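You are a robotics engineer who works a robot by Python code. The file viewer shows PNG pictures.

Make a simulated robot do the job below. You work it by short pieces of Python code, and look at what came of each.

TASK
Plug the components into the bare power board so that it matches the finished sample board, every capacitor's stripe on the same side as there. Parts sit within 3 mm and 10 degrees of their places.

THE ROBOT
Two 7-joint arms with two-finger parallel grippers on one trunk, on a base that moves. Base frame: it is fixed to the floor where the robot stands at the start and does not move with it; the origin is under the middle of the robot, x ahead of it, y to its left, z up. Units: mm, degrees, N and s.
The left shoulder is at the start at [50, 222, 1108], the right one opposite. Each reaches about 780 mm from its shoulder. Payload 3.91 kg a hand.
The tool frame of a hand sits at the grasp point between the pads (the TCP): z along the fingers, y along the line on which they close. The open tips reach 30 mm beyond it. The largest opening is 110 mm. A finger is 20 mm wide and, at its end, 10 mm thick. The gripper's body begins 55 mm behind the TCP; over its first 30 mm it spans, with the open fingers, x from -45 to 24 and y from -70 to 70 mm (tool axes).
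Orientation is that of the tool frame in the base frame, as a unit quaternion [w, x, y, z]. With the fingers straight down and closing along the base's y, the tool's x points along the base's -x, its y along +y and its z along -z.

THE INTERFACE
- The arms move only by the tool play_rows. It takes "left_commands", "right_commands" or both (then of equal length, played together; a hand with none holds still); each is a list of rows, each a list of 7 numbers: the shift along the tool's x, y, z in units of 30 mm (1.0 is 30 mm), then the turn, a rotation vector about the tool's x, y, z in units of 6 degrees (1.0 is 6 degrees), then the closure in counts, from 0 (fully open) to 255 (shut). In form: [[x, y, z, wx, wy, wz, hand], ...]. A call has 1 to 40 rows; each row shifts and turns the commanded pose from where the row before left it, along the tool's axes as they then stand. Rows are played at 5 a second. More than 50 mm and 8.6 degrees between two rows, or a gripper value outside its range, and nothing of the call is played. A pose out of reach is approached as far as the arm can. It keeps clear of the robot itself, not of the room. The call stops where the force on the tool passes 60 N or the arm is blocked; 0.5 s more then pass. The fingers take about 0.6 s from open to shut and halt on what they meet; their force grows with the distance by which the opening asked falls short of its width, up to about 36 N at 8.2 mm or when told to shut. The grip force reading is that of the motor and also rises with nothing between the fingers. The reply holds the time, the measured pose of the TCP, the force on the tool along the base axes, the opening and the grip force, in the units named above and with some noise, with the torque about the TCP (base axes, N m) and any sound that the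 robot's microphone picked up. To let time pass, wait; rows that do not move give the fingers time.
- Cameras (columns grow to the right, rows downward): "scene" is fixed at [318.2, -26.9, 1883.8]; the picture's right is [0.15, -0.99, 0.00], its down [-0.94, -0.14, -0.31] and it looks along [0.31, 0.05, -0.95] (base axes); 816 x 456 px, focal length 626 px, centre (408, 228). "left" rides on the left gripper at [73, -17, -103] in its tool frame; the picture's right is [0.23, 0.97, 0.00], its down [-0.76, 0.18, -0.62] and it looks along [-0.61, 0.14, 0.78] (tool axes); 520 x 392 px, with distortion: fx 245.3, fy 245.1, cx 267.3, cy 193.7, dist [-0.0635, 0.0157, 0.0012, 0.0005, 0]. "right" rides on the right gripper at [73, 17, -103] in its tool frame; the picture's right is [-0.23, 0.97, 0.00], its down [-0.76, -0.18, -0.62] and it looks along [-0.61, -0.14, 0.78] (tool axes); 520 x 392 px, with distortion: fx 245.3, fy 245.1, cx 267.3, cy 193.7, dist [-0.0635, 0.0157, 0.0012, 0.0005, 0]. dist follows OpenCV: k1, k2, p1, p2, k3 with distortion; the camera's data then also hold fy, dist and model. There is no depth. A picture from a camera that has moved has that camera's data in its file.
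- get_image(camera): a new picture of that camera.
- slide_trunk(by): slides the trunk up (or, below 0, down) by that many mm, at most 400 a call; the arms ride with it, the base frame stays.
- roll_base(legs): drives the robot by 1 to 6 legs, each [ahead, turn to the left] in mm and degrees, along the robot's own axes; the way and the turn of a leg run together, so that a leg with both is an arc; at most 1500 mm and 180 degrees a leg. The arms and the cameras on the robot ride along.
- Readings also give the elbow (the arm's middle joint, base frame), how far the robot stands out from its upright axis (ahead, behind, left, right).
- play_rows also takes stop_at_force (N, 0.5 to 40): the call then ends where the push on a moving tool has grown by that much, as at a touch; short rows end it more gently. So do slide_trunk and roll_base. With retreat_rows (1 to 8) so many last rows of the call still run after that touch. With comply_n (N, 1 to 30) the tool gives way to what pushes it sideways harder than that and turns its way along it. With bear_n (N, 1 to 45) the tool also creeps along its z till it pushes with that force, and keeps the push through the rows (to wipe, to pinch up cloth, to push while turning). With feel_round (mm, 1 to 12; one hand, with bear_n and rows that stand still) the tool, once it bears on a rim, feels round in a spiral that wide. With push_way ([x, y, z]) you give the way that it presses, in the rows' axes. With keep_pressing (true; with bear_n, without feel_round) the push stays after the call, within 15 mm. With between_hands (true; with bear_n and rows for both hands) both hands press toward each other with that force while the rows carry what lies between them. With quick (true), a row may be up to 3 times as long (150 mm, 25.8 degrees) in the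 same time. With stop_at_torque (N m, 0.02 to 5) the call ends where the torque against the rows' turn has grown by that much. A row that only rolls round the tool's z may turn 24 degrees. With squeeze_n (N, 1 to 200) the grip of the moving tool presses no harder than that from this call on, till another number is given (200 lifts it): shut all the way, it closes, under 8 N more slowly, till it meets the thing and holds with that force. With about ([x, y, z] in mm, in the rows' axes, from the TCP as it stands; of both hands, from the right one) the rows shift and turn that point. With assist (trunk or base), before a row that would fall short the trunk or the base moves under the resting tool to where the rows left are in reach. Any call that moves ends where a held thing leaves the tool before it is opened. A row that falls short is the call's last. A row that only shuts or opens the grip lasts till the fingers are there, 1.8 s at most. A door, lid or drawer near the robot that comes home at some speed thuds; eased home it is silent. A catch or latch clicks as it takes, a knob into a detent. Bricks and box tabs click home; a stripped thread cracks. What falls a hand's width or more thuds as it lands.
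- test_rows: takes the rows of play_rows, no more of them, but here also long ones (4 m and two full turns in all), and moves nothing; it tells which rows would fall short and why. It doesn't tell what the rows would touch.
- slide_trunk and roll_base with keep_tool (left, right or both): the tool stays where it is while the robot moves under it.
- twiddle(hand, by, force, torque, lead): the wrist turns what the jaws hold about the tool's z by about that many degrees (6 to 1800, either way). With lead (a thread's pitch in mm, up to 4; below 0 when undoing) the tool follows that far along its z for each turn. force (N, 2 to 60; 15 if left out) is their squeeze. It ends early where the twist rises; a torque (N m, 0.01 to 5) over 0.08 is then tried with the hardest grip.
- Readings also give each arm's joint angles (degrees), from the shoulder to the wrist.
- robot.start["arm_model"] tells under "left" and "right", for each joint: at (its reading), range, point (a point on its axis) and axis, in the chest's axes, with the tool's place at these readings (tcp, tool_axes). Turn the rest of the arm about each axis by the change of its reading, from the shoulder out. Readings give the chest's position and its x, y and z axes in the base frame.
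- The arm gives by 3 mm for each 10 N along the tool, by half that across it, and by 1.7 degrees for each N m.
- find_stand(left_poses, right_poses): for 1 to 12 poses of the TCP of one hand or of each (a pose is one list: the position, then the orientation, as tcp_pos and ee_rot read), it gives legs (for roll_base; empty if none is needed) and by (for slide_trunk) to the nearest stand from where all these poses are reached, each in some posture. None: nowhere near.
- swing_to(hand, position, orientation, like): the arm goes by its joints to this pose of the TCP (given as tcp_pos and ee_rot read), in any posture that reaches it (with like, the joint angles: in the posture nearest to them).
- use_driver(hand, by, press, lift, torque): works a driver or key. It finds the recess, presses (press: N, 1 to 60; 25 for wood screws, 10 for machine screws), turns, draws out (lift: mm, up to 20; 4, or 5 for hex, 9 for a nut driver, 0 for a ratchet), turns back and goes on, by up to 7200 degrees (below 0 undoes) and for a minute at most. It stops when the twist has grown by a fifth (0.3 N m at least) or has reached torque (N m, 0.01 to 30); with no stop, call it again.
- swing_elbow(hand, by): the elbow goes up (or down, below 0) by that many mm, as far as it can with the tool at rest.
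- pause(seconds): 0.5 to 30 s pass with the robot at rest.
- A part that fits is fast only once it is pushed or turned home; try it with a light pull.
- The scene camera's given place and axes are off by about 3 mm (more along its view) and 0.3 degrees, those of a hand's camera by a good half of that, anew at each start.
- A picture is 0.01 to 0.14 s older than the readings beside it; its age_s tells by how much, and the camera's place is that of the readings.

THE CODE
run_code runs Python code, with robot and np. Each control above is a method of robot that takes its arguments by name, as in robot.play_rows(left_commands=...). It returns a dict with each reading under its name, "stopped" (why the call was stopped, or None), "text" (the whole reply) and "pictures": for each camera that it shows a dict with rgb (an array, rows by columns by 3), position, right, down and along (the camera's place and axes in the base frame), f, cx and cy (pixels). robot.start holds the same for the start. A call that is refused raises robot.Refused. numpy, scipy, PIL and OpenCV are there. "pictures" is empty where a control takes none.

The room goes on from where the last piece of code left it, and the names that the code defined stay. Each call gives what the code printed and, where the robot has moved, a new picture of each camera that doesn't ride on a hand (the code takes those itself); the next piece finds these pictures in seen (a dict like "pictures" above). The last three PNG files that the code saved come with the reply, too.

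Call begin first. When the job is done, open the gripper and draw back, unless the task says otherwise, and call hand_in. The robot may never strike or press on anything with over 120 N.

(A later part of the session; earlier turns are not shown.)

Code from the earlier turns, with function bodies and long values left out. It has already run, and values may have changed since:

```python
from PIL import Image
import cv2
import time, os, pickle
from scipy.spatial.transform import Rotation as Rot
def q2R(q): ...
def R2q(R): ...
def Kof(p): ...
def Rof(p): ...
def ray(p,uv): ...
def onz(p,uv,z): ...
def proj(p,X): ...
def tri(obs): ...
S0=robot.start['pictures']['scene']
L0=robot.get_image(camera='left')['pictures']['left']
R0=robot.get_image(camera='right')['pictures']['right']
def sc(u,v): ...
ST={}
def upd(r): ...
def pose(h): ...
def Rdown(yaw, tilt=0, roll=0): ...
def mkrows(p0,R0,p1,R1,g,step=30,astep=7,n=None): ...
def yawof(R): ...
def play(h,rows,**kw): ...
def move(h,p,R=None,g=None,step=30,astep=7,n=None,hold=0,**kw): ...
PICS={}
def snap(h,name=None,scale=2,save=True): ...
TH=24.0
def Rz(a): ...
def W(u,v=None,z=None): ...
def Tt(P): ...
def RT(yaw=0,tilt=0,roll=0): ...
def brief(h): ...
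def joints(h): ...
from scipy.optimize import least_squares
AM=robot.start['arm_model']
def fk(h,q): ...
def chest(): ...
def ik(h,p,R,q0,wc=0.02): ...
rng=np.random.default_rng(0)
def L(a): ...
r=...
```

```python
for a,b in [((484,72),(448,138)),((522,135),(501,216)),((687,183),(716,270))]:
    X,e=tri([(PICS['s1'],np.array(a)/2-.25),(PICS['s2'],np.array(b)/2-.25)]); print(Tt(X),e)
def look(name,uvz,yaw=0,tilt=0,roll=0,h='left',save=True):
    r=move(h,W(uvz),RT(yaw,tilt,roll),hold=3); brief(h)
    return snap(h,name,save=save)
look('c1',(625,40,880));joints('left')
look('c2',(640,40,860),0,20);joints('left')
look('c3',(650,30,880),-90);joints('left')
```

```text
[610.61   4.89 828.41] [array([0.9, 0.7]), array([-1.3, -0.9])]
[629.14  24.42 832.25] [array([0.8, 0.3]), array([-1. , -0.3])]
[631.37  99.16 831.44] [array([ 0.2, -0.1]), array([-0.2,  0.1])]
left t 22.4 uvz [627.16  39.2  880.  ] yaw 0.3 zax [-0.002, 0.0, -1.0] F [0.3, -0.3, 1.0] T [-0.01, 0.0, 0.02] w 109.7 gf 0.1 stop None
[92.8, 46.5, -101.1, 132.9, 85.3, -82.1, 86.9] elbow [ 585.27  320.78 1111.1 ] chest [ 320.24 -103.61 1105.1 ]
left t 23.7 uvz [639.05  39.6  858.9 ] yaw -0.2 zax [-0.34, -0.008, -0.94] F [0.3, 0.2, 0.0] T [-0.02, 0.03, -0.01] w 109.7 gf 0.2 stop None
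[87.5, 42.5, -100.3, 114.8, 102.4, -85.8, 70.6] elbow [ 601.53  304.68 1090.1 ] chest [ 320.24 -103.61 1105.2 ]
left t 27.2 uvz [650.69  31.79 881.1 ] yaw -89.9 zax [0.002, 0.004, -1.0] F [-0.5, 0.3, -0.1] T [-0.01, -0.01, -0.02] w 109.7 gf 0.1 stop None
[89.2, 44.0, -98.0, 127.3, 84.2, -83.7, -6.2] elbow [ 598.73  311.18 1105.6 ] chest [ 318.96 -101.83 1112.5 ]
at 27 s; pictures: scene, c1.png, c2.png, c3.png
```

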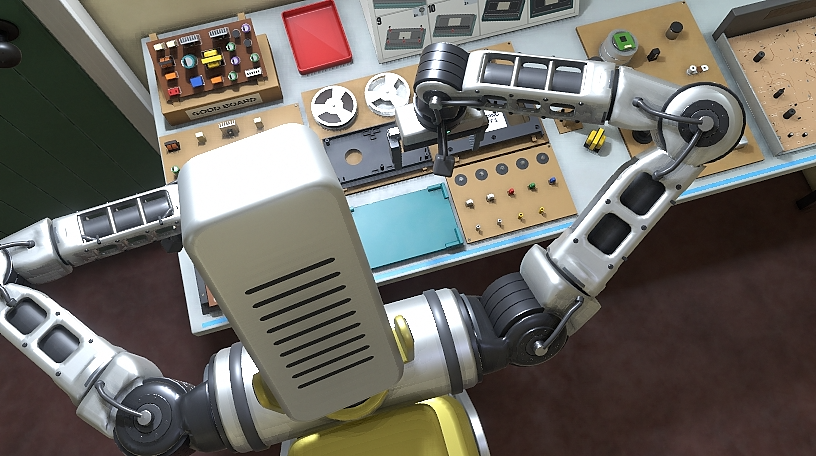

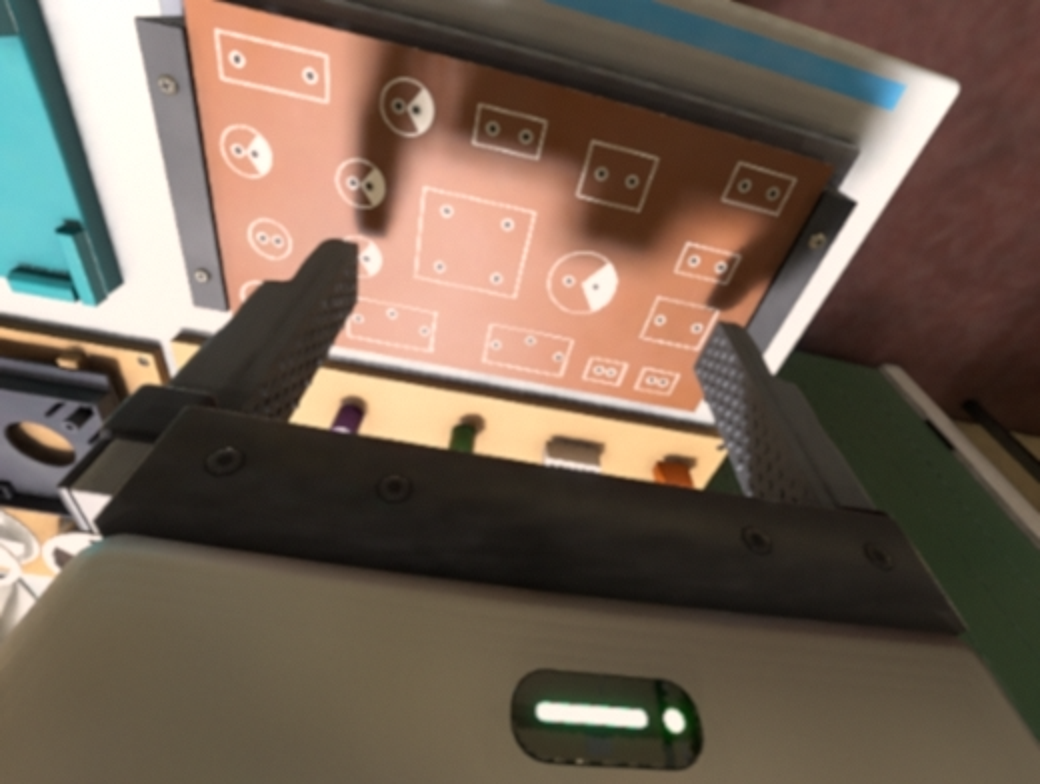

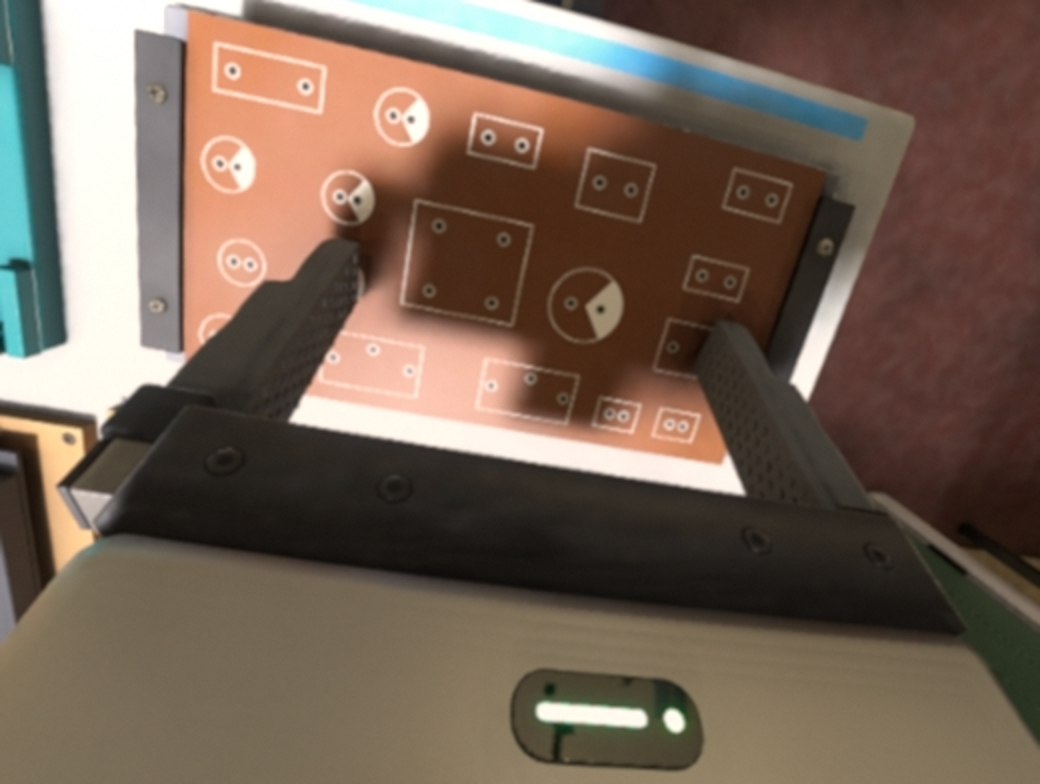

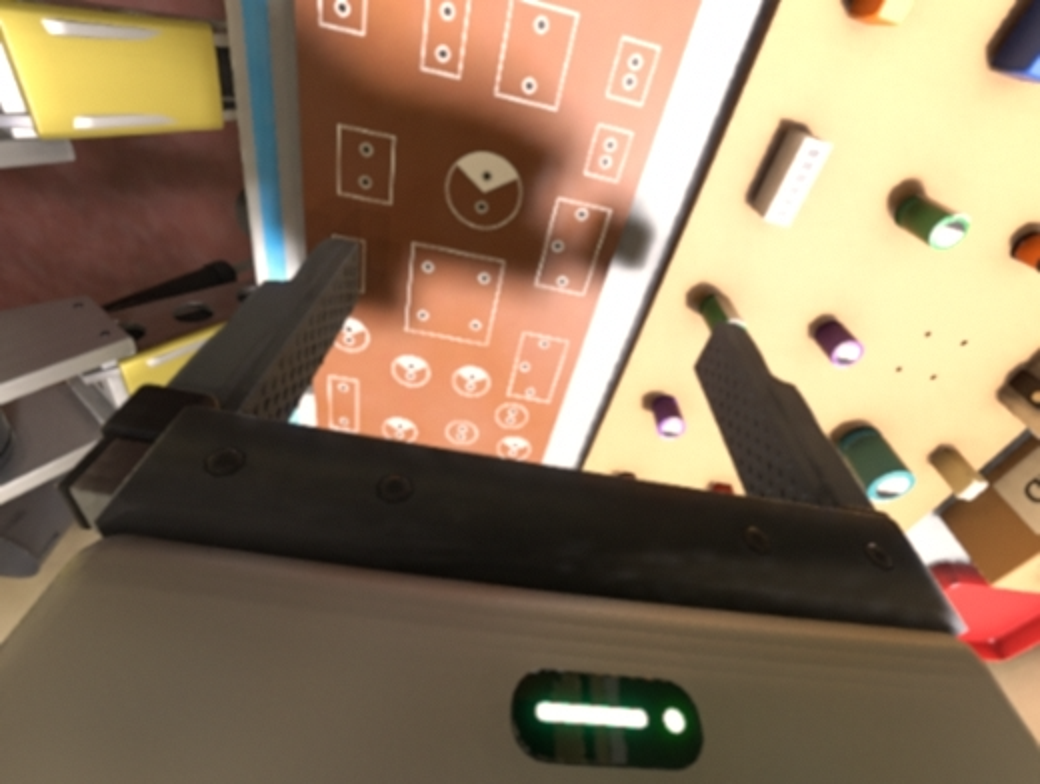

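```python
def h2(a): return np.array(a,float)/2-.25
for obs in [{'s1':(484,72),'s2':(448,138),'c1':(447,211),'c2':(439,226),'c3':(423,315)},
            {'s1':(522,135),'s2':(501,216),'c1':(496,279),'c2':(492,302),'c3':(484,278)},
            {'s1':(602,142),'s2':(608,223),'c1':(596,287),'c2':(600,309),'c3':(487,176)}]:
    X,e=tri([(PICS[k],h2(v)) for k,v in obs.items()]); print(Tt(X),e)
X,e=tri([(PICS['c1'],h2((959,82))),(PICS['c2'],h2((913,117))),(S0,(192,333))]); print(Tt(X),e)
X,e=tri([(PICS['s1'],h2((712,318))),(PICS['r1'],h2((0,0)))][:1]+[(S0,sc(238,963))]); print(Tt(X),e)
for k in ['s1','s2','c1','c2','c3']:
    p=PICS[k]; P,R=p['tcp']; print(k,R.T@(p['position']-P),p['age_s'])
```

```text
[611.27   4.55 825.92] [array([0.6, 1.2]), array([-1.4, -0.7]), array([-0.3,  0.8]), array([-0.8,  0.2]), array([-1.4, -1.4])]
[630.77  24.36 826.44] [array([0.4, 0.8]), array([-1. , -0.9]), array([-0. ,  0.7]), array([-0.7,  0.9]), array([-1.5, -1.2])]
[625.69  58.67 826.3 ] [array([0.4, 0.9]), array([-1.5, -0.6]), array([-0.4,  0.6]), array([-0.2,  0.5]), array([-1.9, -1.7])]
[538.53 157.55 803.17] [array([-0.2,  3.4]), array([1.1, 0.5]), array([1.2, 0.9])]
[709.14 154.77 803.94] [array([-1.4,  2.2]), array([-0.1,  1.7])]
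s1 [  74.34  -19.36 -104.41] 0.05
s2 [  73.12  -18.1  -103.4 ] 0.035
c1 [  73.94  -18.83 -101.66] 0.045
c2 [  72.37  -18.74 -102.33] 0.047
c3 [  70.21  -18.73 -103.47] 0.017
at 27 s; pictures: none, as the robot has not moved
```

```python
r=move('left',W(650,30,895),RT(-90))
for i in range(6):
    p=snap('left'); P,R=p['tcp']
    print(ST['t'],Tt(P),ST['left_ee_rot'],Tt(p['position']),np.round(p['along'],4).tolist(),R.T@(p['position']-P),ST['chest position'],ST['robot x, y, heading'])
    r=upd(robot.pause(seconds=0.5))
print(robot.get_image(camera='left')['text'])
```

```text
27.9 [649.12  27.78 895.5 ] [-0.001, 0.544, 0.839, 0.002] [631.74  97.91 997.9 ] [0.3767, -0.4927, -0.7844] [  70.55  -17.05 -102.17] [332.9, 36.7, 1112.5] [332.4, 33.9, 23.8]
28.4 [649.07  27.91 895.6 ] [-0.001, 0.544, 0.839, 0.002] [631.82  98.1  997.9 ] [0.3764, -0.493, -0.7844] [  70.6   -16.91 -102.07] [332.8, 36.7, 1112.5] [332.4, 33.9, 23.8]
28.9 [649.07  27.91 895.5 ] [0.0, 0.544, 0.839, 0.001] [631.73  98.14 997.9 ] [0.3764, -0.493, -0.7844] [  70.36  -17.06 -102.35] [332.8, 36.7, 1112.5] [332.4, 33.9, 23.8]
29.4 [649.07  27.91 895.5 ] [0.0, 0.544, 0.839, 0.001] [631.73  98.14 997.9 ] [0.3764, -0.493, -0.7844] [  70.36  -17.06 -102.35] [332.8, 36.7, 1112.5] [332.4, 33.9, 23.8]
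29.9 [649.07  27.91 895.5 ] [0.0, 0.544, 0.839, 0.001] [631.73  98.14 997.9 ] [0.3764, -0.493, -0.7844] [  70.36  -17.06 -102.35] [332.8, 36.7, 1112.5] [332.4, 33.9, 23.8]
30.4 [649.07  27.91 895.5 ] [-0.001, 0.544, 0.839, 0.002] [631.73  98.14 997.9 ] [0.3764, -0.493, -0.7844] [  70.64  -17.   -102.17] [332.8, 36.7, 1112.5] [332.4, 33.9, 23.8]
taken
at 31 s; pictures: scene
```

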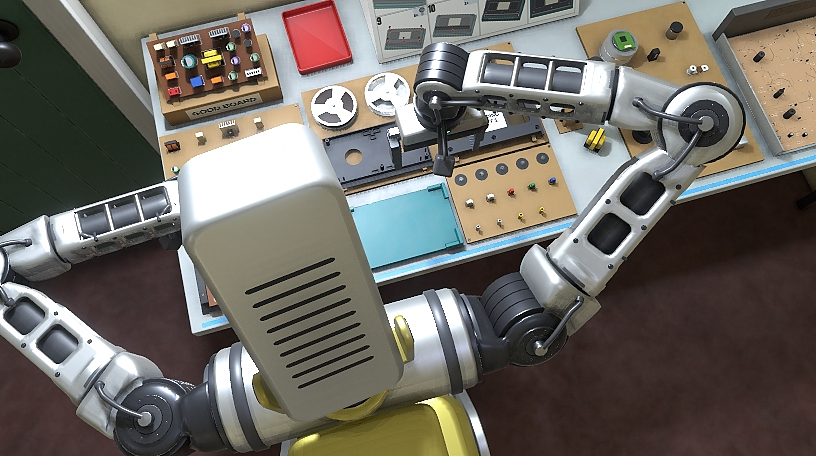

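```python
def look(name,uvz,yaw=0,tilt=0,roll=0,h='left',save=True):
    r=move(h,W(uvz),RT(yaw,tilt,roll),hold=2); upd(robot.pause(seconds=0.5))
    p=snap(h,name,save=save); p['q']=ST[h+'_joint angles']; p['chest']=ST['chest position']; P,R=p['tcp']
    print(name,Tt(P),'yaw %.1f'%(yawof(R)-TH),'cam in tool',R.T@(p['position']-P),ST[h+'_joint angles'],ST['stopped'])
    return p
look('c4',(620,50,885),-90,save=False)
look('c5',(615,0,880),-90,save=False)
look('c6',(610,20,890),-135,save=False)
look('c7',(610,20,890),-180,save=False)
look('c8',(600,-10,880),-180,save=False)
look('c9',(615,30,885),-90,save=False)
look('c10',(620,30,885),-45,save=False)
look('c11',(620,0,880),0,save=False)
look('c12',(620,60,880),0,save=False)
look('c13',(620,30,880),0,save=False)
look('c14',(620,30,905),0,save=False)
look('c15',(620,30,880),0,save=False)
def rect(p,u0,u1,v0,v1,z,s=4):
    us=u1-np.arange(int((u1-u0)*s))/s; vs=v1-np.arange(int((v1-v0)*s))/s
    U,V=np.meshgrid(us,vs,indexing='ij')
    X=np.c_[U.ravel(),V.ravel(),np.full(U.size,z)]@Rz(TH).T
    uv=proj(p,X).reshape(U.shape+(2,)).astype(np.float32)
    return cv2.remap(p['rgb'],uv[...,0],uv[...,1],cv2.INTER_CUBIC)
Image.fromarray(np.vstack([rect(PICS[k],555,685,-75,135,826,5) for k in ['s2','c13']])).save('a.png')
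Image.fromarray(np.vstack([rect(PICS[k],555,685,-75,135,826,5) for k in ['c7','c5']])).save('b.png')
```

```text
c4 [619.2   50.08 886.3 ] yaw -90.3 cam in tool [  71.36  -16.74 -101.38] [89.0, 50.0, -97.9, 135.0, 83.5, -84.1, -5.0] None
c5 [614.54  -0.72 879.4 ] yaw -89.9 cam in tool [  71.37  -17.35 -101.71] [87.3, 37.7, -97.3, 131.6, 82.4, -85.0, 4.5] None
c6 [610.5   21.44 890.4 ] yaw -134.9 cam in tool [  72.47  -14.79 -101.49] [90.7, 42.9, -98.8, 134.6, 84.6, -83.8, -42.9] None
c7 [609.99  18.82 888.4 ] yaw -180.1 cam in tool [  73.9   -15.83 -103.42] [90.7, 42.3, -99.3, 134.6, 84.3, -83.5, -87.6] None
c8 [599.21  -9.33 879.2 ] yaw -180.1 cam in tool [  72.69  -15.94 -103.32] [90.8, 35.7, -100.5, 134.1, 83.1, -82.0, -81.3] None
c9 [616.16  28.99 885.4 ] yaw -89.9 cam in tool [  71.16  -18.14 -102.56] [87.7, 45.0, -96.8, 134.1, 83.1, -85.1, -0.4] None
c10 [620.62  30.4  885.2 ] yaw -45.1 cam in tool [  71.82  -18.98 -102.54] [87.4, 45.5, -95.8, 133.4, 83.5, -85.7, 43.2] None
c11 [620.86   0.95 878.8 ] yaw 0.0 cam in tool [  72.78  -19.4  -103.  ] [83.3, 38.1, -94.2, 130.3, 80.5, -87.4, 92.7] None
c12 [619.16  60.06 879.3 ] yaw 0.0 cam in tool [  71.9   -17.86 -103.37] [84.1, 52.7, -93.2, 135.7, 81.6, -86.8, 83.3] None
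c13 [618.74  30.36 880.2 ] yaw -0.1 cam in tool [  71.57  -18.54 -101.17] [83.8, 45.1, -92.7, 133.4, 81.9, -88.1, 88.4] None
c14 [623.02  28.9  904.5 ] yaw 0.2 cam in tool [  73.79  -17.88 -102.97] [86.5, 45.4, -89.6, 133.6, 86.8, -90.0, 88.5] None
c15 [619.1   31.41 881.7 ] yaw -0.2 cam in tool [  73.4   -17.66 -101.8 ] [83.8, 45.7, -93.2, 133.7, 81.6, -87.3, 88.1] None
at 54 s; pictures: scene, a.png, b.png
```

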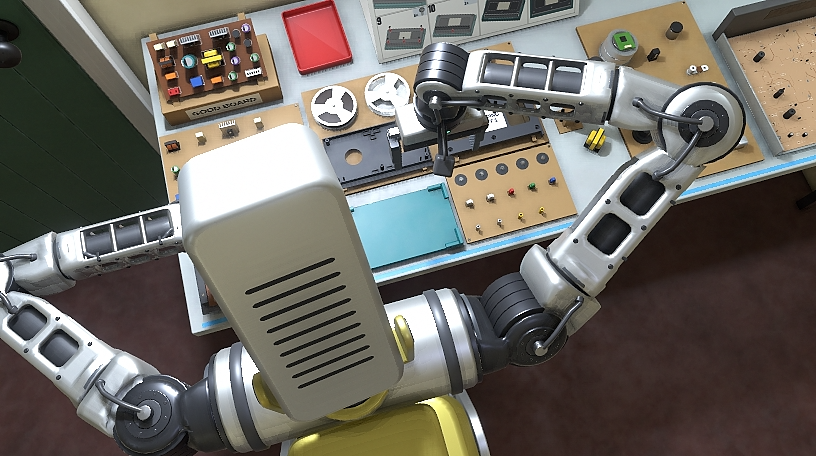

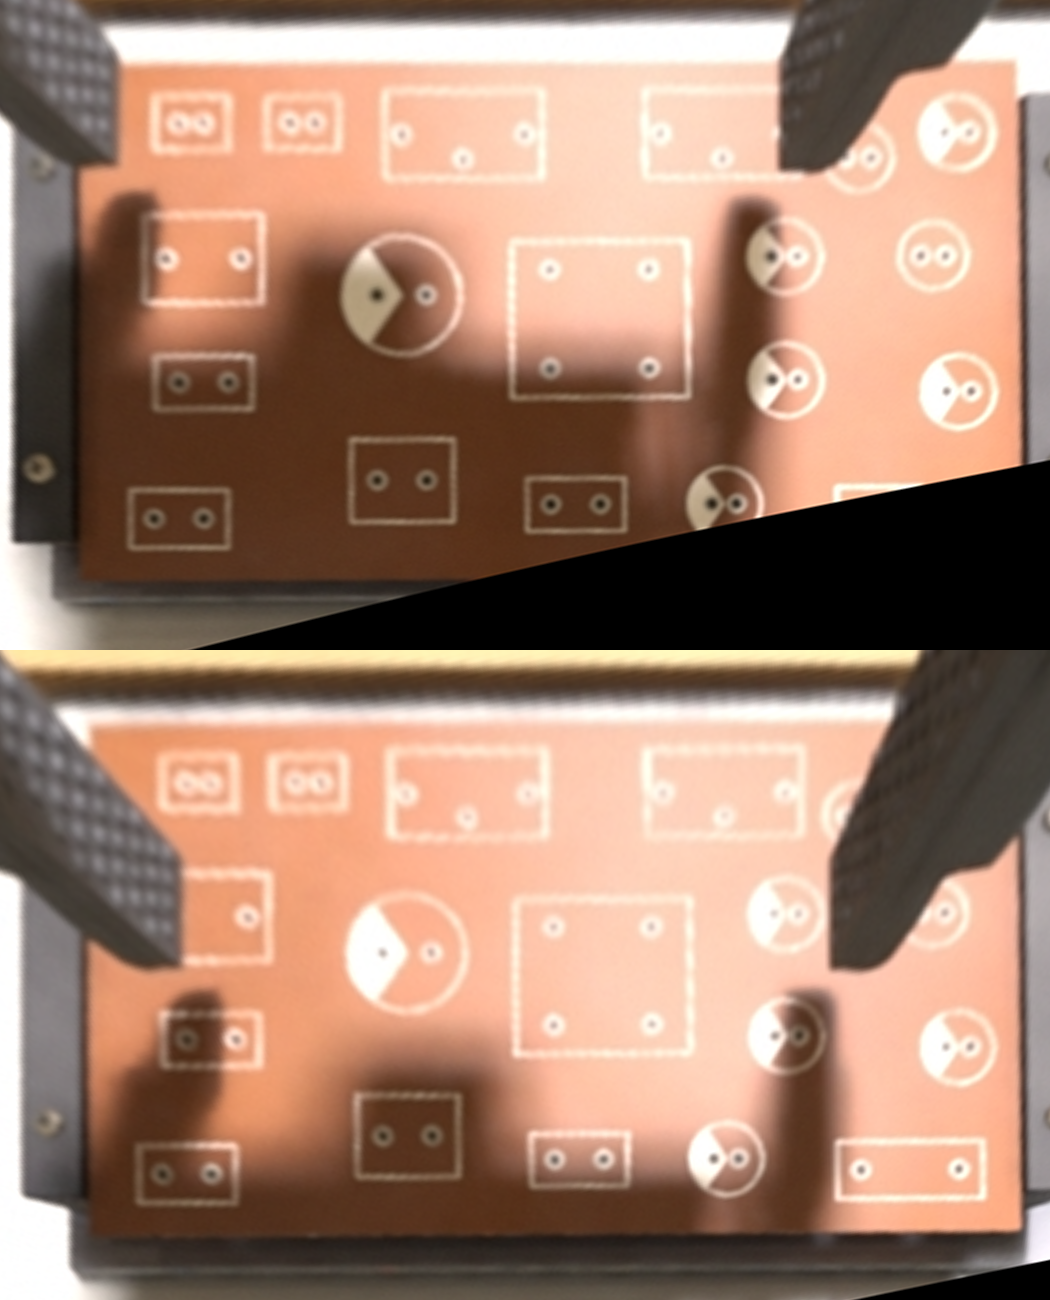

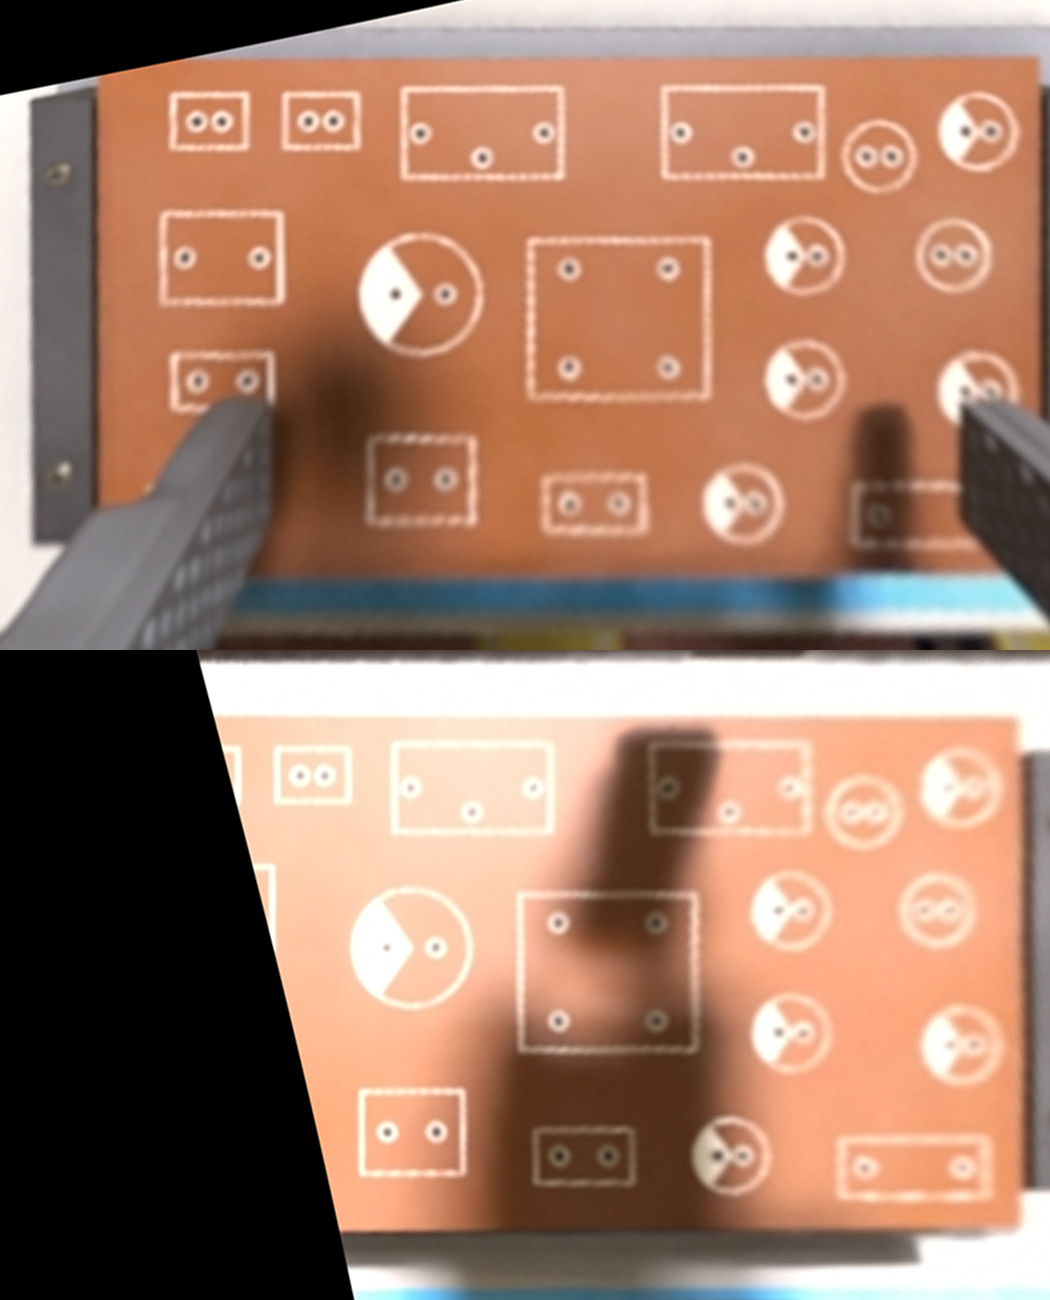

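```python
from scipy import ndimage as ndi
raw={'cream1':[(197,121),(221,121)],'cream2':[(308,121),(333,121)],'hs1':[(420,133),(544,133),(482,158)],'hs2':[(680,132),(804,132),(742,157)],
'ind1':[(866,156),(891,156)],'purple1':[(965,131),(991,131)],'choke':[(185,257),(259,257)],'teal':[(395,294),(445,294)],
'trafo':[(569,268),(668,268),(569,368),(668,368)],'green1':[(792,256),(817,256)],'ind2':[(941,255),(966,255)],'orange1':[(198,381),(247,381)],
'purple2':[(792,379),(817,379)],'green2':[(965,391),(991,391)],'red':[(172.5,517),(222,517)],'blue':[(396,480),(445,480)],
'orange2':[(569,503),(618,503)],'green3':[(731,503),(756,503)],'white':[(879,514),(978,514)]}
HN=[k for k in raw for _ in raw[k]]
H=np.array([[685-y/5,135-x/5,826] for k in raw for x,y in raw[k]])
def withpose(p,C,Rc):
    q=dict(p); q['position']=np.array(C); q['right'],q['down'],q['along']=Rc; return q
U0,U1,V0,V1,SS=555,685,-80,135,5
def holeresp(p,z):
    im=rect(p,U0,U1,V0,V1,z,SS).astype(np.float32)
    g=np.log(im[...,1]+im[...,2]+20)
    return ndi.gaussian_filter(g,1.25*SS)-ndi.gaussian_filter(g,0.55*SS),im
def detect(p,Hh,glob=True,rad=1.3,thr=0.02):
    z=Hh[:,2].mean(); D,im=holeresp(p,z)
    xs=(V1-Hh[:,1])*SS; ys=(U1-Hh[:,0])*SS; sx=sy=0
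    if glob:
        best=-1e9
        for dy in range(-25,26):
            yy=np.round(ys+dy).astype(int)
            dxs=np.arange(-25,26); xx=np.round(xs[None]+dxs[:,None]).astype(int)
            s=np.clip(D[yy[None].clip(0,D.shape[0]-1),xx.clip(0,D.shape[1]-1)],-.05,.05).sum(1)
            if s.max()>best: best=s.max();sx=dxs[s.argmax()];sy=dy
    out={}; r=int(rad*SS)
    for i in range(len(Hh)):
        x=int(round(xs[i]+sx));y=int(round(ys[i]+sy))
        w=D[y-r:y+r+1,x-r:x+r+1]; a,b=np.unravel_index(w.argmax(),w.shape)
        if min(a,b)==0 or max(a,b)==2*r or w[a,b]<thr: continue
        yy=y-r+a;xx=x-r+b
        ring=[D[int(round(yy+1.9*SS*np.sin(t))),int(round(xx+1.9*SS*np.cos(t)))] for t in np.arange(8)*np.pi/4]
        if np.max(ring)>0.3*w[a,b] or im[yy-12:yy+13,xx-12:xx+13].sum(2).min()<5: continue
        fx=(D[yy,xx-1]-D[yy,xx+1])/2/(D[yy,xx-1]-2*D[yy,xx]+D[yy,xx+1]); fy=(D[yy-1,xx]-D[yy+1,xx])/2/(D[yy-1,xx]-2*D[yy,xx]+D[yy+1,xx])
        out[i]=proj(p,W(U1-(yy+fy)/SS,V1-(xx+fx)/SS,z))
    return out
def pnp(p,X,uv,prior=(3,0.6),sig=0.2):
    C0=p['position'];R0=Rof(p)
    def mk(x): return withpose(p,C0+x[:3],R0@Rot.from_rotvec(np.radians(x[3:])).as_matrix().T)
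    def f(x): return np.r_[(proj(mk(x),X)-uv).ravel()/sig,x[:3]/prior[0],x[3:]/prior[1]]
    s=least_squares(f,np.zeros(6),loss='soft_l1'); q=mk(s.x)
    return q,np.linalg.norm((proj(q,X)-uv).reshape(-1,2),axis=1),s.x
def locate(p,Hh=None,prior=(3,0.6)):
    if Hh is None: Hh=H
    d=detect(p,Hh); idx=list(d)
    q,e,x=pnp(p,Hh[idx]@Rz(TH).T,np.array([d[i] for i in idx]),prior)
    d=detect(q,Hh,False,0.9); idx=list(d)
    q,e,x=pnp(p,Hh[idx]@Rz(TH).T,np.array([d[i] for i in idx]),prior)
    d={i:d[i] for i,ee in zip(idx,e) if ee<0.7}
    return q,d,e,x
names=['s2']+['c%d'%i for i in range(1,16)]
DET={};LOC={}
for k in names:
    q,d,e,x=locate(PICS[k]); DET[k]=d; LOC[k]=q; print(k,len(d),len(e),'med err %.2f'%np.median(e),x)
```

```text
Traceback (most recent call last):
  File "code14", line 55, in <module>
    q,d,e,x=locate(PICS[k]); DET[k]=d; LOC[k]=q; print(k,len(d),len(e),'med err %.2f'%np.median(e),x)
            ~~~~~~^^^^^^^^^
  File "code14", line 47, in locate
    q,e,x=pnp(p,Hh[idx]@Rz(TH).T,np.array([d[i] for i in idx]),prior)
          ~~~^^^^^^^^^^^^^^^^^^^^^^^^^^^^^^^^^^^^^^^^^^^^^^^^^^^^^^^^
  File "code14", line 42, in pnp
    s=least_squares(f,np.zeros(6),loss='soft_l1'); q=mk(s.x)
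  File "code14", line 41, in f
    def f(x): return np.r_[(proj(mk(x),X)-uv).ravel()/sig,x[:3]/prior[0],x[3:]/prior[1]]
                            ~~~~~~~~~~~~~^~~
ValueError: operands could not be broadcast together with shapes (0,2) (0,)
at 54 s; pictures: none, as the robot has not moved
```

```python
D,im=holeresp(PICS['c7'],826)
for i in [0,4,14,18,20]:
    x=int((V1-H[i,1])*SS);y=int((U1-H[i,0])*SS)
    print(HN[i],np.round(D[y,x-14:x+15:2],3).tolist(),np.round(D[y-14:y+15:2,x],3).tolist())
Image.fromarray(np.clip(128+D*1000,0,255).astype(np.uint8)).save('a.png')
```

```text
cream1 [0.07199999690055847, -0.023000000044703484, -0.11500000208616257, -0.1459999978542328, -0.09000000357627869, 0.03099999949336052, 0.14800000190734863, 0.18199999630451202, 0.10999999940395355, -0.009999999776482582, -0.09700000286102295, -0.11100000143051147, -0.07500000298023224, -0.050999999046325684, -0.07400000095367432] [0.07900000363588333, -0.004999999888241291, -0.10499999672174454, -0.16500000655651093, -0.13899999856948853, -0.02800000086426735, 0.10899999737739563, 0.18199999630451202, 0.1379999965429306, 0.009999999776482582, -0.11400000005960464, -0.15800000727176666, -0.10999999940395355, -0.014999999664723873, 0.07199999690055847]
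hs1 [-0.07199999690055847, -0.057999998331069946, -0.07100000232458115, -0.08799999952316284, -0.06400000303983688, 0.01899999938905239, 0.11699999868869781, 0.1589999943971634, 0.1080000028014183, -0.0010000000474974513, -0.0989999994635582, -0.13699999451637268, -0.10999999940395355, -0.04800000041723251, 0.010999999940395355] [0.050999999046325684, -0.013000000268220901, -0.09700000286102295, -0.14800000190734863, -0.12300000339746475, -0.02199999988079071, 0.09799999743700027, 0.1589999943971634, 0.11699999868869781, 0.007000000216066837, -0.09700000286102295, -0.13600000739097595, -0.10199999809265137, -0.03099999949336052, 0.03099999949336052]
choke [0.08399999886751175, 0.026000000536441803, -0.06400000303983688, -0.11999999731779099, -0.10000000149011612, -0.013000000268220901, 0.07999999821186066, 0.10899999737739563, 0.04600000008940697, -0.06400000303983688, -0.15000000596046448, -0.16699999570846558, -0.11800000071525574, -0.039000000804662704, 0.024000000208616257] [0.035999998450279236, -0.00800000037997961, -0.07100000232458115, -0.12200000137090683, -0.125, -0.06599999964237213, 0.029999999329447746, 0.10899999737739563, 0.11699999868869781, 0.04600000008940697, -0.05900000035762787, -0.1340000033378601, -0.14399999380111694, -0.0949999988079071, -0.023000000044703484]
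trafo [-0.01600000075995922, -0.0729999989271164, -0.12399999797344208, -0.13500000536441803, -0.08799999952316284, 0.006000000052154064, 0.09600000083446503, 0.12600000202655792, 0.0729999989271164, -0.02800000086426735, -0.11599999666213989, -0.14800000190734863, -0.11900000274181366, -0.054999999701976776, 0.008999999612569809] [0.041999999433755875, -0.014000000432133675, -0.07000000029802322, -0.0989999994635582, -0.07999999821186066, -0.013000000268220901, 0.0729999989271164, 0.12600000202655792, 0.10599999874830246, 0.024000000208616257, -0.0729999989271164, -0.13199999928474426, -0.1289999932050705, -0.07800000160932541, -0.01600000075995922]
trafo [0.004999999888241291, -0.06300000101327896, -0.125, -0.15000000596046448, -0.11999999731779099, -0.04899999871850014, 0.019999999552965164, 0.0430000014603138, 0.003000000026077032, -0.07400000095367432, -0.14100000262260437, -0.16099999845027924, -0.1289999932050705, -0.06599999964237213, -0.0010000000474974513] [-0.004000000189989805, -0.050999999046325684, -0.0820000022649765, -0.07599999755620956, -0.03099999949336052, 0.028999999165534973, 0.06400000303983688, 0.0430000014603138, -0.028999999165534973, -0.11599999666213989, -0.1770000010728836, -0.1860000044107437, -0.14100000262260437, -0.06199999898672104, 0.02500000037252903]
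at 54 s; pictures: a.png
```

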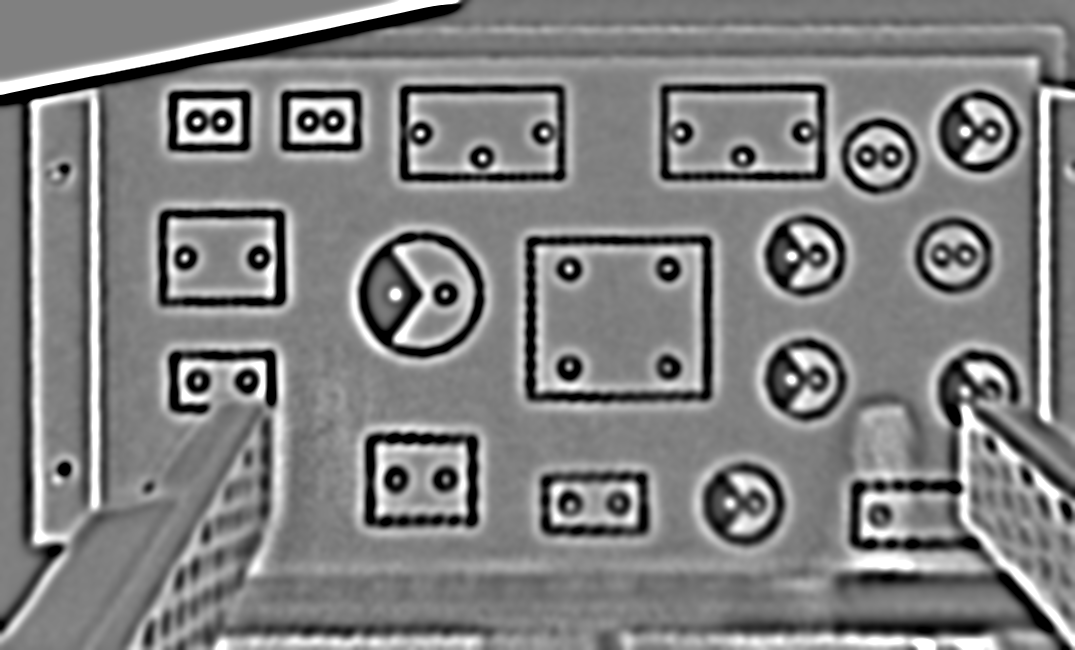

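```python
def detect(p,Hh,glob=True,rad=1.2,thr=0.03):
    z=Hh[:,2].mean(); D,im=holeresp(p,z)
    rr=1.6*SS; ring=np.stack([np.roll(D,(int(round(rr*np.sin(t))),int(round(rr*np.cos(t)))),(0,1)) for t in np.arange(12)*np.pi/6])
    M=np.minimum(D-ring.max(0),-ring.mean(0)*2)
    xs=(V1-Hh[:,1])*SS; ys=(U1-Hh[:,0])*SS; sx=sy=0
    if glob:
        best=-1e9; Mc=ndi.gaussian_filter(np.clip(M,0,.1),2)
        for dy in range(-25,26):
            yy=np.round(ys+dy).astype(int)
            dxs=np.arange(-25,26); xx=np.round(xs[None]+dxs[:,None]).astype(int)
            s=Mc[yy[None].clip(0,D.shape[0]-1),xx.clip(0,D.shape[1]-1)].sum(1)
            if s.max()>best: best=s.max();sx=dxs[s.argmax()];sy=dy
    out={}; r=int(rad*SS)
    for i in range(len(Hh)):
        x=int(round(xs[i]+sx));y=int(round(ys[i]+sy))
        w=D[y-r:y+r+1,x-r:x+r+1]; a,b=np.unravel_index(w.argmax(),w.shape)
        if min(a,b)==0 or max(a,b)==2*r: continue
        yy=y-r+a;xx=x-r+b
        if M[yy,xx]<thr or im[yy-12:yy+13,xx-12:xx+13].sum(2).min()<5: continue
        fx=(D[yy,xx-1]-D[yy,xx+1])/2/(D[yy,xx-1]-2*D[yy,xx]+D[yy,xx+1]); fy=(D[yy-1,xx]-D[yy+1,xx])/2/(D[yy-1,xx]-2*D[yy,xx]+D[yy+1,xx])
        out[i]=proj(p,W(U1-(yy+fy)/SS,V1-(xx+fx)/SS,z))
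    return out
DET={};LOC={}
for k in names:
    try:
        q,d,e,x=locate(PICS[k]); DET[k]=d; LOC[k]=q; print(k,len(d),len(e),'med err %.2f'%np.median(e),x)
    except Exception as ex: print(k,'fail',ex)
```

```text
s2 35 35 med err 0.19 [ 0.77 -3.39  0.13 -0.01 -0.28 -0.12]
c1 33 33 med err 0.19 [ 1.75 -2.83  0.9   0.14  0.01 -0.05]
c2 34 34 med err 0.22 [ 1.04 -2.98  1.64  0.08 -0.31 -0.11]
c3 27 27 med err 0.18 [-0.95 -1.07  0.16 -0.3  -0.44 -0.05]
c4 28 28 med err 0.19 [-1.32 -1.1   0.21 -0.25 -0.39 -0.08]
c5 29 29 med err 0.21 [-0.36 -0.71  0.66 -0.3  -0.54  0.08]
c6 31 31 med err 0.20 [-1.6   0.17  1.07 -0.12 -0.27 -0.09]
c7 36 36 med err 0.14 [ 0.22  0.18 -0.02 -0.06  0.07  0.02]
c8 38 38 med err 0.15 [ 2.18  1.09  0.84  0.03  0.11 -0.13]
c9 30 30 med err 0.21 [ 0.03 -0.04 -0.35 -0.34 -0.27 -0.04]
c10 27 27 med err 0.18 [-0.16 -0.25 -0.35 -0.09 -0.21 -0.1 ]
c11 32 32 med err 0.20 [ 1.22 -2.15  0.2   0.1  -0.01 -0.09]
c12 26 26 med err 0.20 [ 0.58 -3.57  0.27  0.02 -0.27 -0.22]
c13 26 26 med err 0.21 [ 1.5  -2.79  1.71  0.1  -0.11 -0.2 ]
c14 27 27 med err 0.21 [ 0.96 -1.9   0.38 -0.08 -0.1  -0.18]
c15 27 27 med err 0.24 [ 1.84 -3.26  0.72  0.   -0.2  -0.12]
at 54 s; pictures: none, as the robot has not moved
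```

```python
from scipy.sparse import lil_matrix
def rv(x): return Rot.from_rotvec(np.radians(x)).as_matrix()
def rvec(R): return np.degrees(Rot.from_matrix(R).as_rotvec())
CAMNOM={}
for h,pp in(('left',L0),('right',R0)):
    Rt=q2R(robot.start[h+'_ee_rot']); CAMNOM[h]=(np.array([73,-17 if h=='left' else 17,-103.]),Rof(pp)@Rt)
print(CAMNOM)
def BA(names,st=1.0,sc_=1.0):
    n=len(names); nh=len(H)
    def unpack(x):
        Hh=np.c_[H[:,:2]+x[:2*nh].reshape(-1,2),np.full(nh,826+x[2*nh])]
        g=x[2*nh+1:2*nh+13]; ps=x[2*nh+13:].reshape(n,6)
        cams=[withpose(PICS[k],LOC[k]['position']+ps[i,:3],Rof(LOC[k])@rv(ps[i,3:]).T) for i,k in enumerate(names)]
        return Hh,g,cams
    def parts(x):
        Hh,g,cams=unpack(x); a=[];b=[];c=[]
        for k,q in zip(names,cams):
            idx=list(DET[k]); a.append((proj(q,Hh[idx]@Rz(TH).T)-np.array([DET[k][i] for i in idx])).ravel())
            p=PICS[k]; Rc=Rof(q); P,R=p['tcp']
            b.append(np.r_[Tt(p['position']+Rof(p).T@g[:3]-q['position']),Tt(rvec((rv(g[3:6])@Rof(p)).T@Rc))])
            c.append(np.r_[Tt(P+R@(CAMNOM['left'][0]+g[6:9])-q['position']),Tt(rvec((rv(g[9:12])@CAMNOM['left'][1]@R.T).T@Rc))])
        return np.concatenate(a),np.array(b),np.array(c)
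    def f(x):
        a,b,c=parts(x); return np.r_[a/0.15,(b/np.array([sc_]*3+[.15*sc_]*3)).ravel(),(c/np.array([st]*3+[.15*st]*3)).ravel(),x[2*nh+1:2*nh+13]/np.array([3,3,3,.5,.5,.5]*2)]
    s=least_squares(f,np.zeros(2*nh+13+6*n),loss='soft_l1',max_nfev=12)
    return unpack(s.x),parts(s.x)
t0=time.time()
(Hh,g,cams),(a,b,c)=BA(names)
print(time.time()-t0,'rms',a.std(),'z',Hh[0,2],'g',g)
for k,bb,cc in zip(names,b,c): print(k,bb,cc)
print(b.std(0),c.std(0))
for k in raw: 
    hh=Hh[[i for i in range(len(H)) if HN[i]==k]]; print(k,hh[:,:2].mean(0),hh[0,:2]-hh[1,:2])
```

```text
{'left': (array([  73.,  -17., -103.]), array([[ 0.22,  0.97, -0.  ],
       [-0.76,  0.17, -0.62],
       [-0.61,  0.14,  0.78]])), 'right': (array([  73.,   17., -103.]), array([[-0.23,  0.97, -0.  ],
       [-0.76, -0.18, -0.62],
       [-0.61, -0.14,  0.78]]))}
39.150702714920044 rms 0.09696046216731628 z 824.8627943214793 g [-0.62 -1.22 -2.83  0.35  0.14 -0.17  1.95 -1.98 -0.92  0.38  0.1  -0.01]
s2 [0.15 0.14 0.5  0.07 0.14 0.  ] [ 0.83  0.49 -0.44 -0.01  0.01 -0.02]
c1 [-0.58 -0.35 -0.23 -0.07 -0.05 -0.03] [ 0.92  0.73  0.58  0.02  0.03 -0.03]
c2 [-0.35 -0.44 -0.42  0.06  0.08  0.02] [-0.37  0.55 -0.28 -0.06  0.01 -0.02]
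c3 [ 0.1  -0.25  0.17  0.07  0.09 -0.02] [ 1.06  1.98 -0.83  0.01  0.04 -0.03]
c4 [ 0.92 -0.58 -0.2  -0.05  0.07 -0.02] [-0.09  0.5   0.88 -0.1   0.02 -0.02]
c5 [-0.27  0.13 -0.56  0.04  0.1  -0.12] [-0.68  1.19  0.2  -0.04  0.1  -0.06]
c6 [ 1.58 -1.22 -0.74 -0.11  0.11  0.02] [-0.54  0.85  0.25  0.02  0.   -0.06]
c7 [ 1.22 -1.31  0.6  -0.04 -0.01 -0.1 ] [-0.25  0.64 -0.35 -0.07  0.14  0.07]
c8 [-0.54 -1.14 -0.28 -0.09  0.05  0.03] [-0.79  0.68 -1.14  0.09  0.02  0.09]
c9 [-0.42 -0.76  0.5  -0.    0.02 -0.05] [-0.04  0.51  0.41 -0.11  0.02 -0.01]
c10 [-0.41 -1.75  0.81 -0.11  0.01 -0.02] [ 0.02 -0.45  0.74  0.01  0.02  0.02]
c11 [-0.21 -0.72  0.52 -0.02 -0.05  0.02] [ 0.13  0.92 -0.   -0.02  0.12  0.04]
c12 [ 0.49 -0.04  0.21  0.04  0.02  0.08] [-0.05  0.06 -0.69  0.02  0.03  0.05]
c13 [-0.29 -0.31 -1.02  0.    0.04  0.1 ] [-1.16  0.47  0.28  0.05  0.04  0.  ]
c14 [-0.04 -0.95  0.03  0.05 -0.03  0.06] [ 1.31 -0.82 -0.47  0.21  0.01 -0.03]
c15 [-0.4   0.42 -0.03  0.07  0.07  0.01] [0.56 0.31 0.64 0.09 0.09 0.03]
[0.64 0.58 0.51 0.06 0.05 0.06] [0.69 0.61 0.58 0.08 0.04 0.04]
cream1 [660.84  96.44] [0.01 4.98]
cream2 [660.85  73.83] [0.01 5.02]
hs1 [656.71  41.18] [-0.04 25.22]
hs2 [656.73 -11.59] [-0.07 25.23]
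ind1 [653.42 -39.29] [0.04 5.05]
purple1 [658.45 -59.34] [0.02 5.1 ]
choke [633.23  93.92] [ 0.01 15.12]
teal [625.7   53.72] [ 0.02 10.02]
trafo [620.7   13.51] [-0.01 20.08]
green1 [633.24 -24.13] [0.03 5.1 ]
ind2 [633.28 -54.34] [-0.01  4.97]
orange1 [608.08  93.89] [-0.   10.05]
purple2 [608.14 -24.09] [0.   5.07]
green2 [605.65 -59.27] [-0.    4.99]
red [580.43  98.93] [-0.02 10.08]
blue [588.    53.71] [-0.02 10.04]
orange2 [583.    18.52] [-0.01 10.03]
green3 [583.01 -11.54] [-0.01  5.05]
white [580.51 -49.26] [-0.06 20.09]
at 54 s; pictures: none, as the robot has not moved
```

```python
c0=Hh[[i for i in range(len(H)) if HN[i]=='trafo'],:2].mean(0)
HB=np.round((Hh[:,:2]-c0)/1.0047/2.5)*2.5
print('grid resid',np.abs((Hh[:,:2]-c0)/1.0047-HB).max())
def holes(k): return HB[[i for i in range(len(HB)) if HN[i]==k]]
for k in raw: print(k,holes(k).tolist())
H=np.c_[HB+c0,np.full(len(HB),825.7)]
for k in names:
    idx=list(DET[k]); q,e,x=pnp(LOC[k],H[idx]@Rz(TH).T,np.array([DET[k][i] for i in idx]),prior=(10,5),sig=0.12); LOC[k]=q
    print(k,'%.2f'%np.sqrt((e**2).mean()),end=' ')
def he(x):
    b=[];c=[]
    for k in names:
        p=PICS[k];q=LOC[k];P,R=p['tcp']; Rc=Rof(q)@rv(x[18:21]).T; ctr=W(620,20,826); C=ctr+rv(x[18:21])@(q['position']-ctr)
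        b.append(np.r_[Tt(p['position']+Rof(p).T@x[:3]-C)-x[12:15],Tt(rvec((rv(x[3:6])@Rof(p)).T@Rc))])
        c.append(np.r_[Tt(P+R@(CAMNOM['left'][0]+x[6:9])-C)-x[15:18],Tt(rvec((rv(x[9:12])@CAMNOM['left'][1]@R.T).T@Rc))])
    return np.array(b),np.array(c)
def f(x):
    b,c=he(x); w=np.array([.6]*3+[.06]*3); return np.r_[(b/w).ravel(),(c/w).ravel(),x[:3]/3,x[6:9]/3,(x[12:15]-x[15:18])/1.5]
s=least_squares(f,np.zeros(21)); x=s.x; b,c=he(x)
print('\ncam corr',x[:6],'tool corr',x[6:12],'offs cam',x[12:15],'offs tcp',x[15:18],'board rot',Tt(x[18:21]),b.std(0),c.std(0))
print(np.sqrt(np.diag(np.linalg.inv(s.jac.T@s.jac))))
HE=x.copy()
print('card corner',Tt(onz(S0,[sc(157,548),sc(712,410),sc(817,825),sc(232,977)],805)))
X,e=tri([(PICS['c3'],h2((948,234))),(PICS['s1'],h2((557,411))),(S0,sc(362,755))]); print('green top',Tt(X),e)
X,e=tri([(PICS['c3'],h2((891,485))),(PICS['r1'],h2((946,333))),(S0,sc(572,578))]); print('teal top',Tt(X),e)
X,e=tri([(PICS['c3'],h2((899,370))),(PICS['s1'],h2((450,425))),(S0,sc(494,650))]); print('card hole',Tt(X),e)
print('sample',Tt(onz(S0,[sc(107,172),sc(522,73),sc(590,305),sc(186,405)],880)))
```

```text
grid resid 0.09642592838524422
cream1 [[40.0, 85.0], [40.0, 80.0]]
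cream2 [[40.0, 62.5], [40.0, 57.5]]
hs1 [[37.5, 40.0], [37.5, 15.0], [32.5, 27.5]]
hs2 [[37.5, -12.5], [37.5, -37.5], [32.5, -25.0]]
ind1 [[32.5, -50.0], [32.5, -55.0]]
purple1 [[37.5, -70.0], [37.5, -75.0]]
choke [[12.5, 87.5], [12.5, 72.5]]
teal [[5.0, 45.0], [5.0, 35.0]]
trafo [[10.0, 10.0], [10.0, -10.0], [-10.0, 10.0], [-10.0, -10.0]]
green1 [[12.5, -35.0], [12.5, -40.0]]
ind2 [[12.5, -65.0], [12.5, -70.0]]
orange1 [[-12.5, 85.0], [-12.5, 75.0]]
purple2 [[-12.5, -35.0], [-12.5, -40.0]]
green2 [[-15.0, -70.0], [-15.0, -75.0]]
red [[-40.0, 90.0], [-40.0, 80.0]]
blue [[-32.5, 45.0], [-32.5, 35.0]]
orange2 [[-37.5, 10.0], [-37.5, -0.0]]
green3 [[-37.5, -22.5], [-37.5, -27.5]]
white [[-40.0, -52.5], [-40.0, -72.5]]
s2 0.15 c1 0.14 c2 0.13 c3 0.16 c4 0.16 c5 0.16 c6 0.18 c7 0.16 c8 0.16 c9 0.15 c10 0.15 c11 0.13 c12 0.14 c13 0.12 c14 0.14 c15 0.14 
cam corr [-1.16 -0.9  -2.3   0.3   0.09 -0.12] tool corr [ 1.66 -1.77 -1.12  0.32  0.05  0.06] offs cam [-0.13 -0.68 -0.36] offs tcp [-0.08  0.76  0.04] board rot [0.03 0.06 0.11] [0.65 0.57 0.53 0.08 0.09 0.06] [0.72 0.63 0.57 0.09 0.07 0.05]
[0.22 0.79 1.01 0.02 0.07 0.09 0.18 0.22 1.27 0.02 0.07 0.09 0.18 0.18 1.27 0.18 0.18 1.27 0.01 0.01 0.12]
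card corner [[ 927.95  158.45  805.  ]
 [ 929.61 -112.29  805.  ]
 [ 706.46 -112.53  805.  ]
 [ 706.01  157.52  805.  ]]
green top [786.28  78.51 821.83] [array([ 0.6, -2.6]), array([-1.4,  1.9]), array([0.5, 1.1])]
teal top [835.73 -29.92 840.21] [array([1.9, 2. ]), array([-2.6,  1.8]), array([-1.2,  2.7])]
card hole [831.43  13.36 802.47] [array([ 1.6, -1.5]), array([-1. ,  1.2]), array([0.7, 1.1])]
sample [[1083.26  130.49  880.  ]
 [1085.23  -67.08  880.  ]
 [ 952.64  -72.94  880.  ]
 [ 950.75  113.51  880.  ]]
at 54 s; pictures: none, as the robot has not moved
```

```python
c0w=W(c0[0],c0[1],825.7); TH=24.11; c0=Tt(c0w)[:2]; ZB=825.7
H=np.c_[HB+c0,np.full(len(HB),ZB)]; print(c0)
CT={'left':(CAMNOM['left'][0]+HE[6:9], rv(HE[9:12])@CAMNOM['left'][1])}  # camera in tool: position, rows=cam axes
CC={'left':(HE[:3],rv(HE[3:6]))}
def cor(p,h='left'):
    P,R=p['tcp']
    C1=p['position']+Rof(p).T@CC[h][0]; R1=CC[h][1]@Rof(p)
    C2=P+R@CT[h][0]; R2=CT[h][1]@R.T
    Rm=Rot.from_matrix([R1,R2]).mean().as_matrix()
    return withpose(p,(C1+C2)/2,Rm)
def toolof(q,h='left'):
    R=Rof(q).T@CT[h][1]; return q['position']-R@CT[h][0],R
move('left',W(640,30,910),RT(0))
look('k1',(740,90,905),0)
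look('k2',(740,-30,905),0)
look('k3',(830,-30,905),0)
```

```text
[620.72  12.32]
k1 [737.6   89.73 902.5 ] yaw 0.2 cam in tool [  72.19  -16.95 -103.4 ] [86.0, 49.4, -88.7, 109.9, 86.6, -89.2, 60.7] None
k2 [742.26 -30.57 907.7 ] yaw -0.2 cam in tool [  72.52  -18.62 -103.33] [89.1, 28.2, -90.1, 101.9, 89.1, -89.5, 73.5] None
k3 [827.57 -28.21 904.7 ] yaw 0.2 cam in tool [  72.12  -17.69 -102.1 ] [88.2, 20.8, -89.1, 78.1, 88.3, -89.6, 57.7] None
at 60 s; pictures: scene, k1.png, k2.png, k3.png
```

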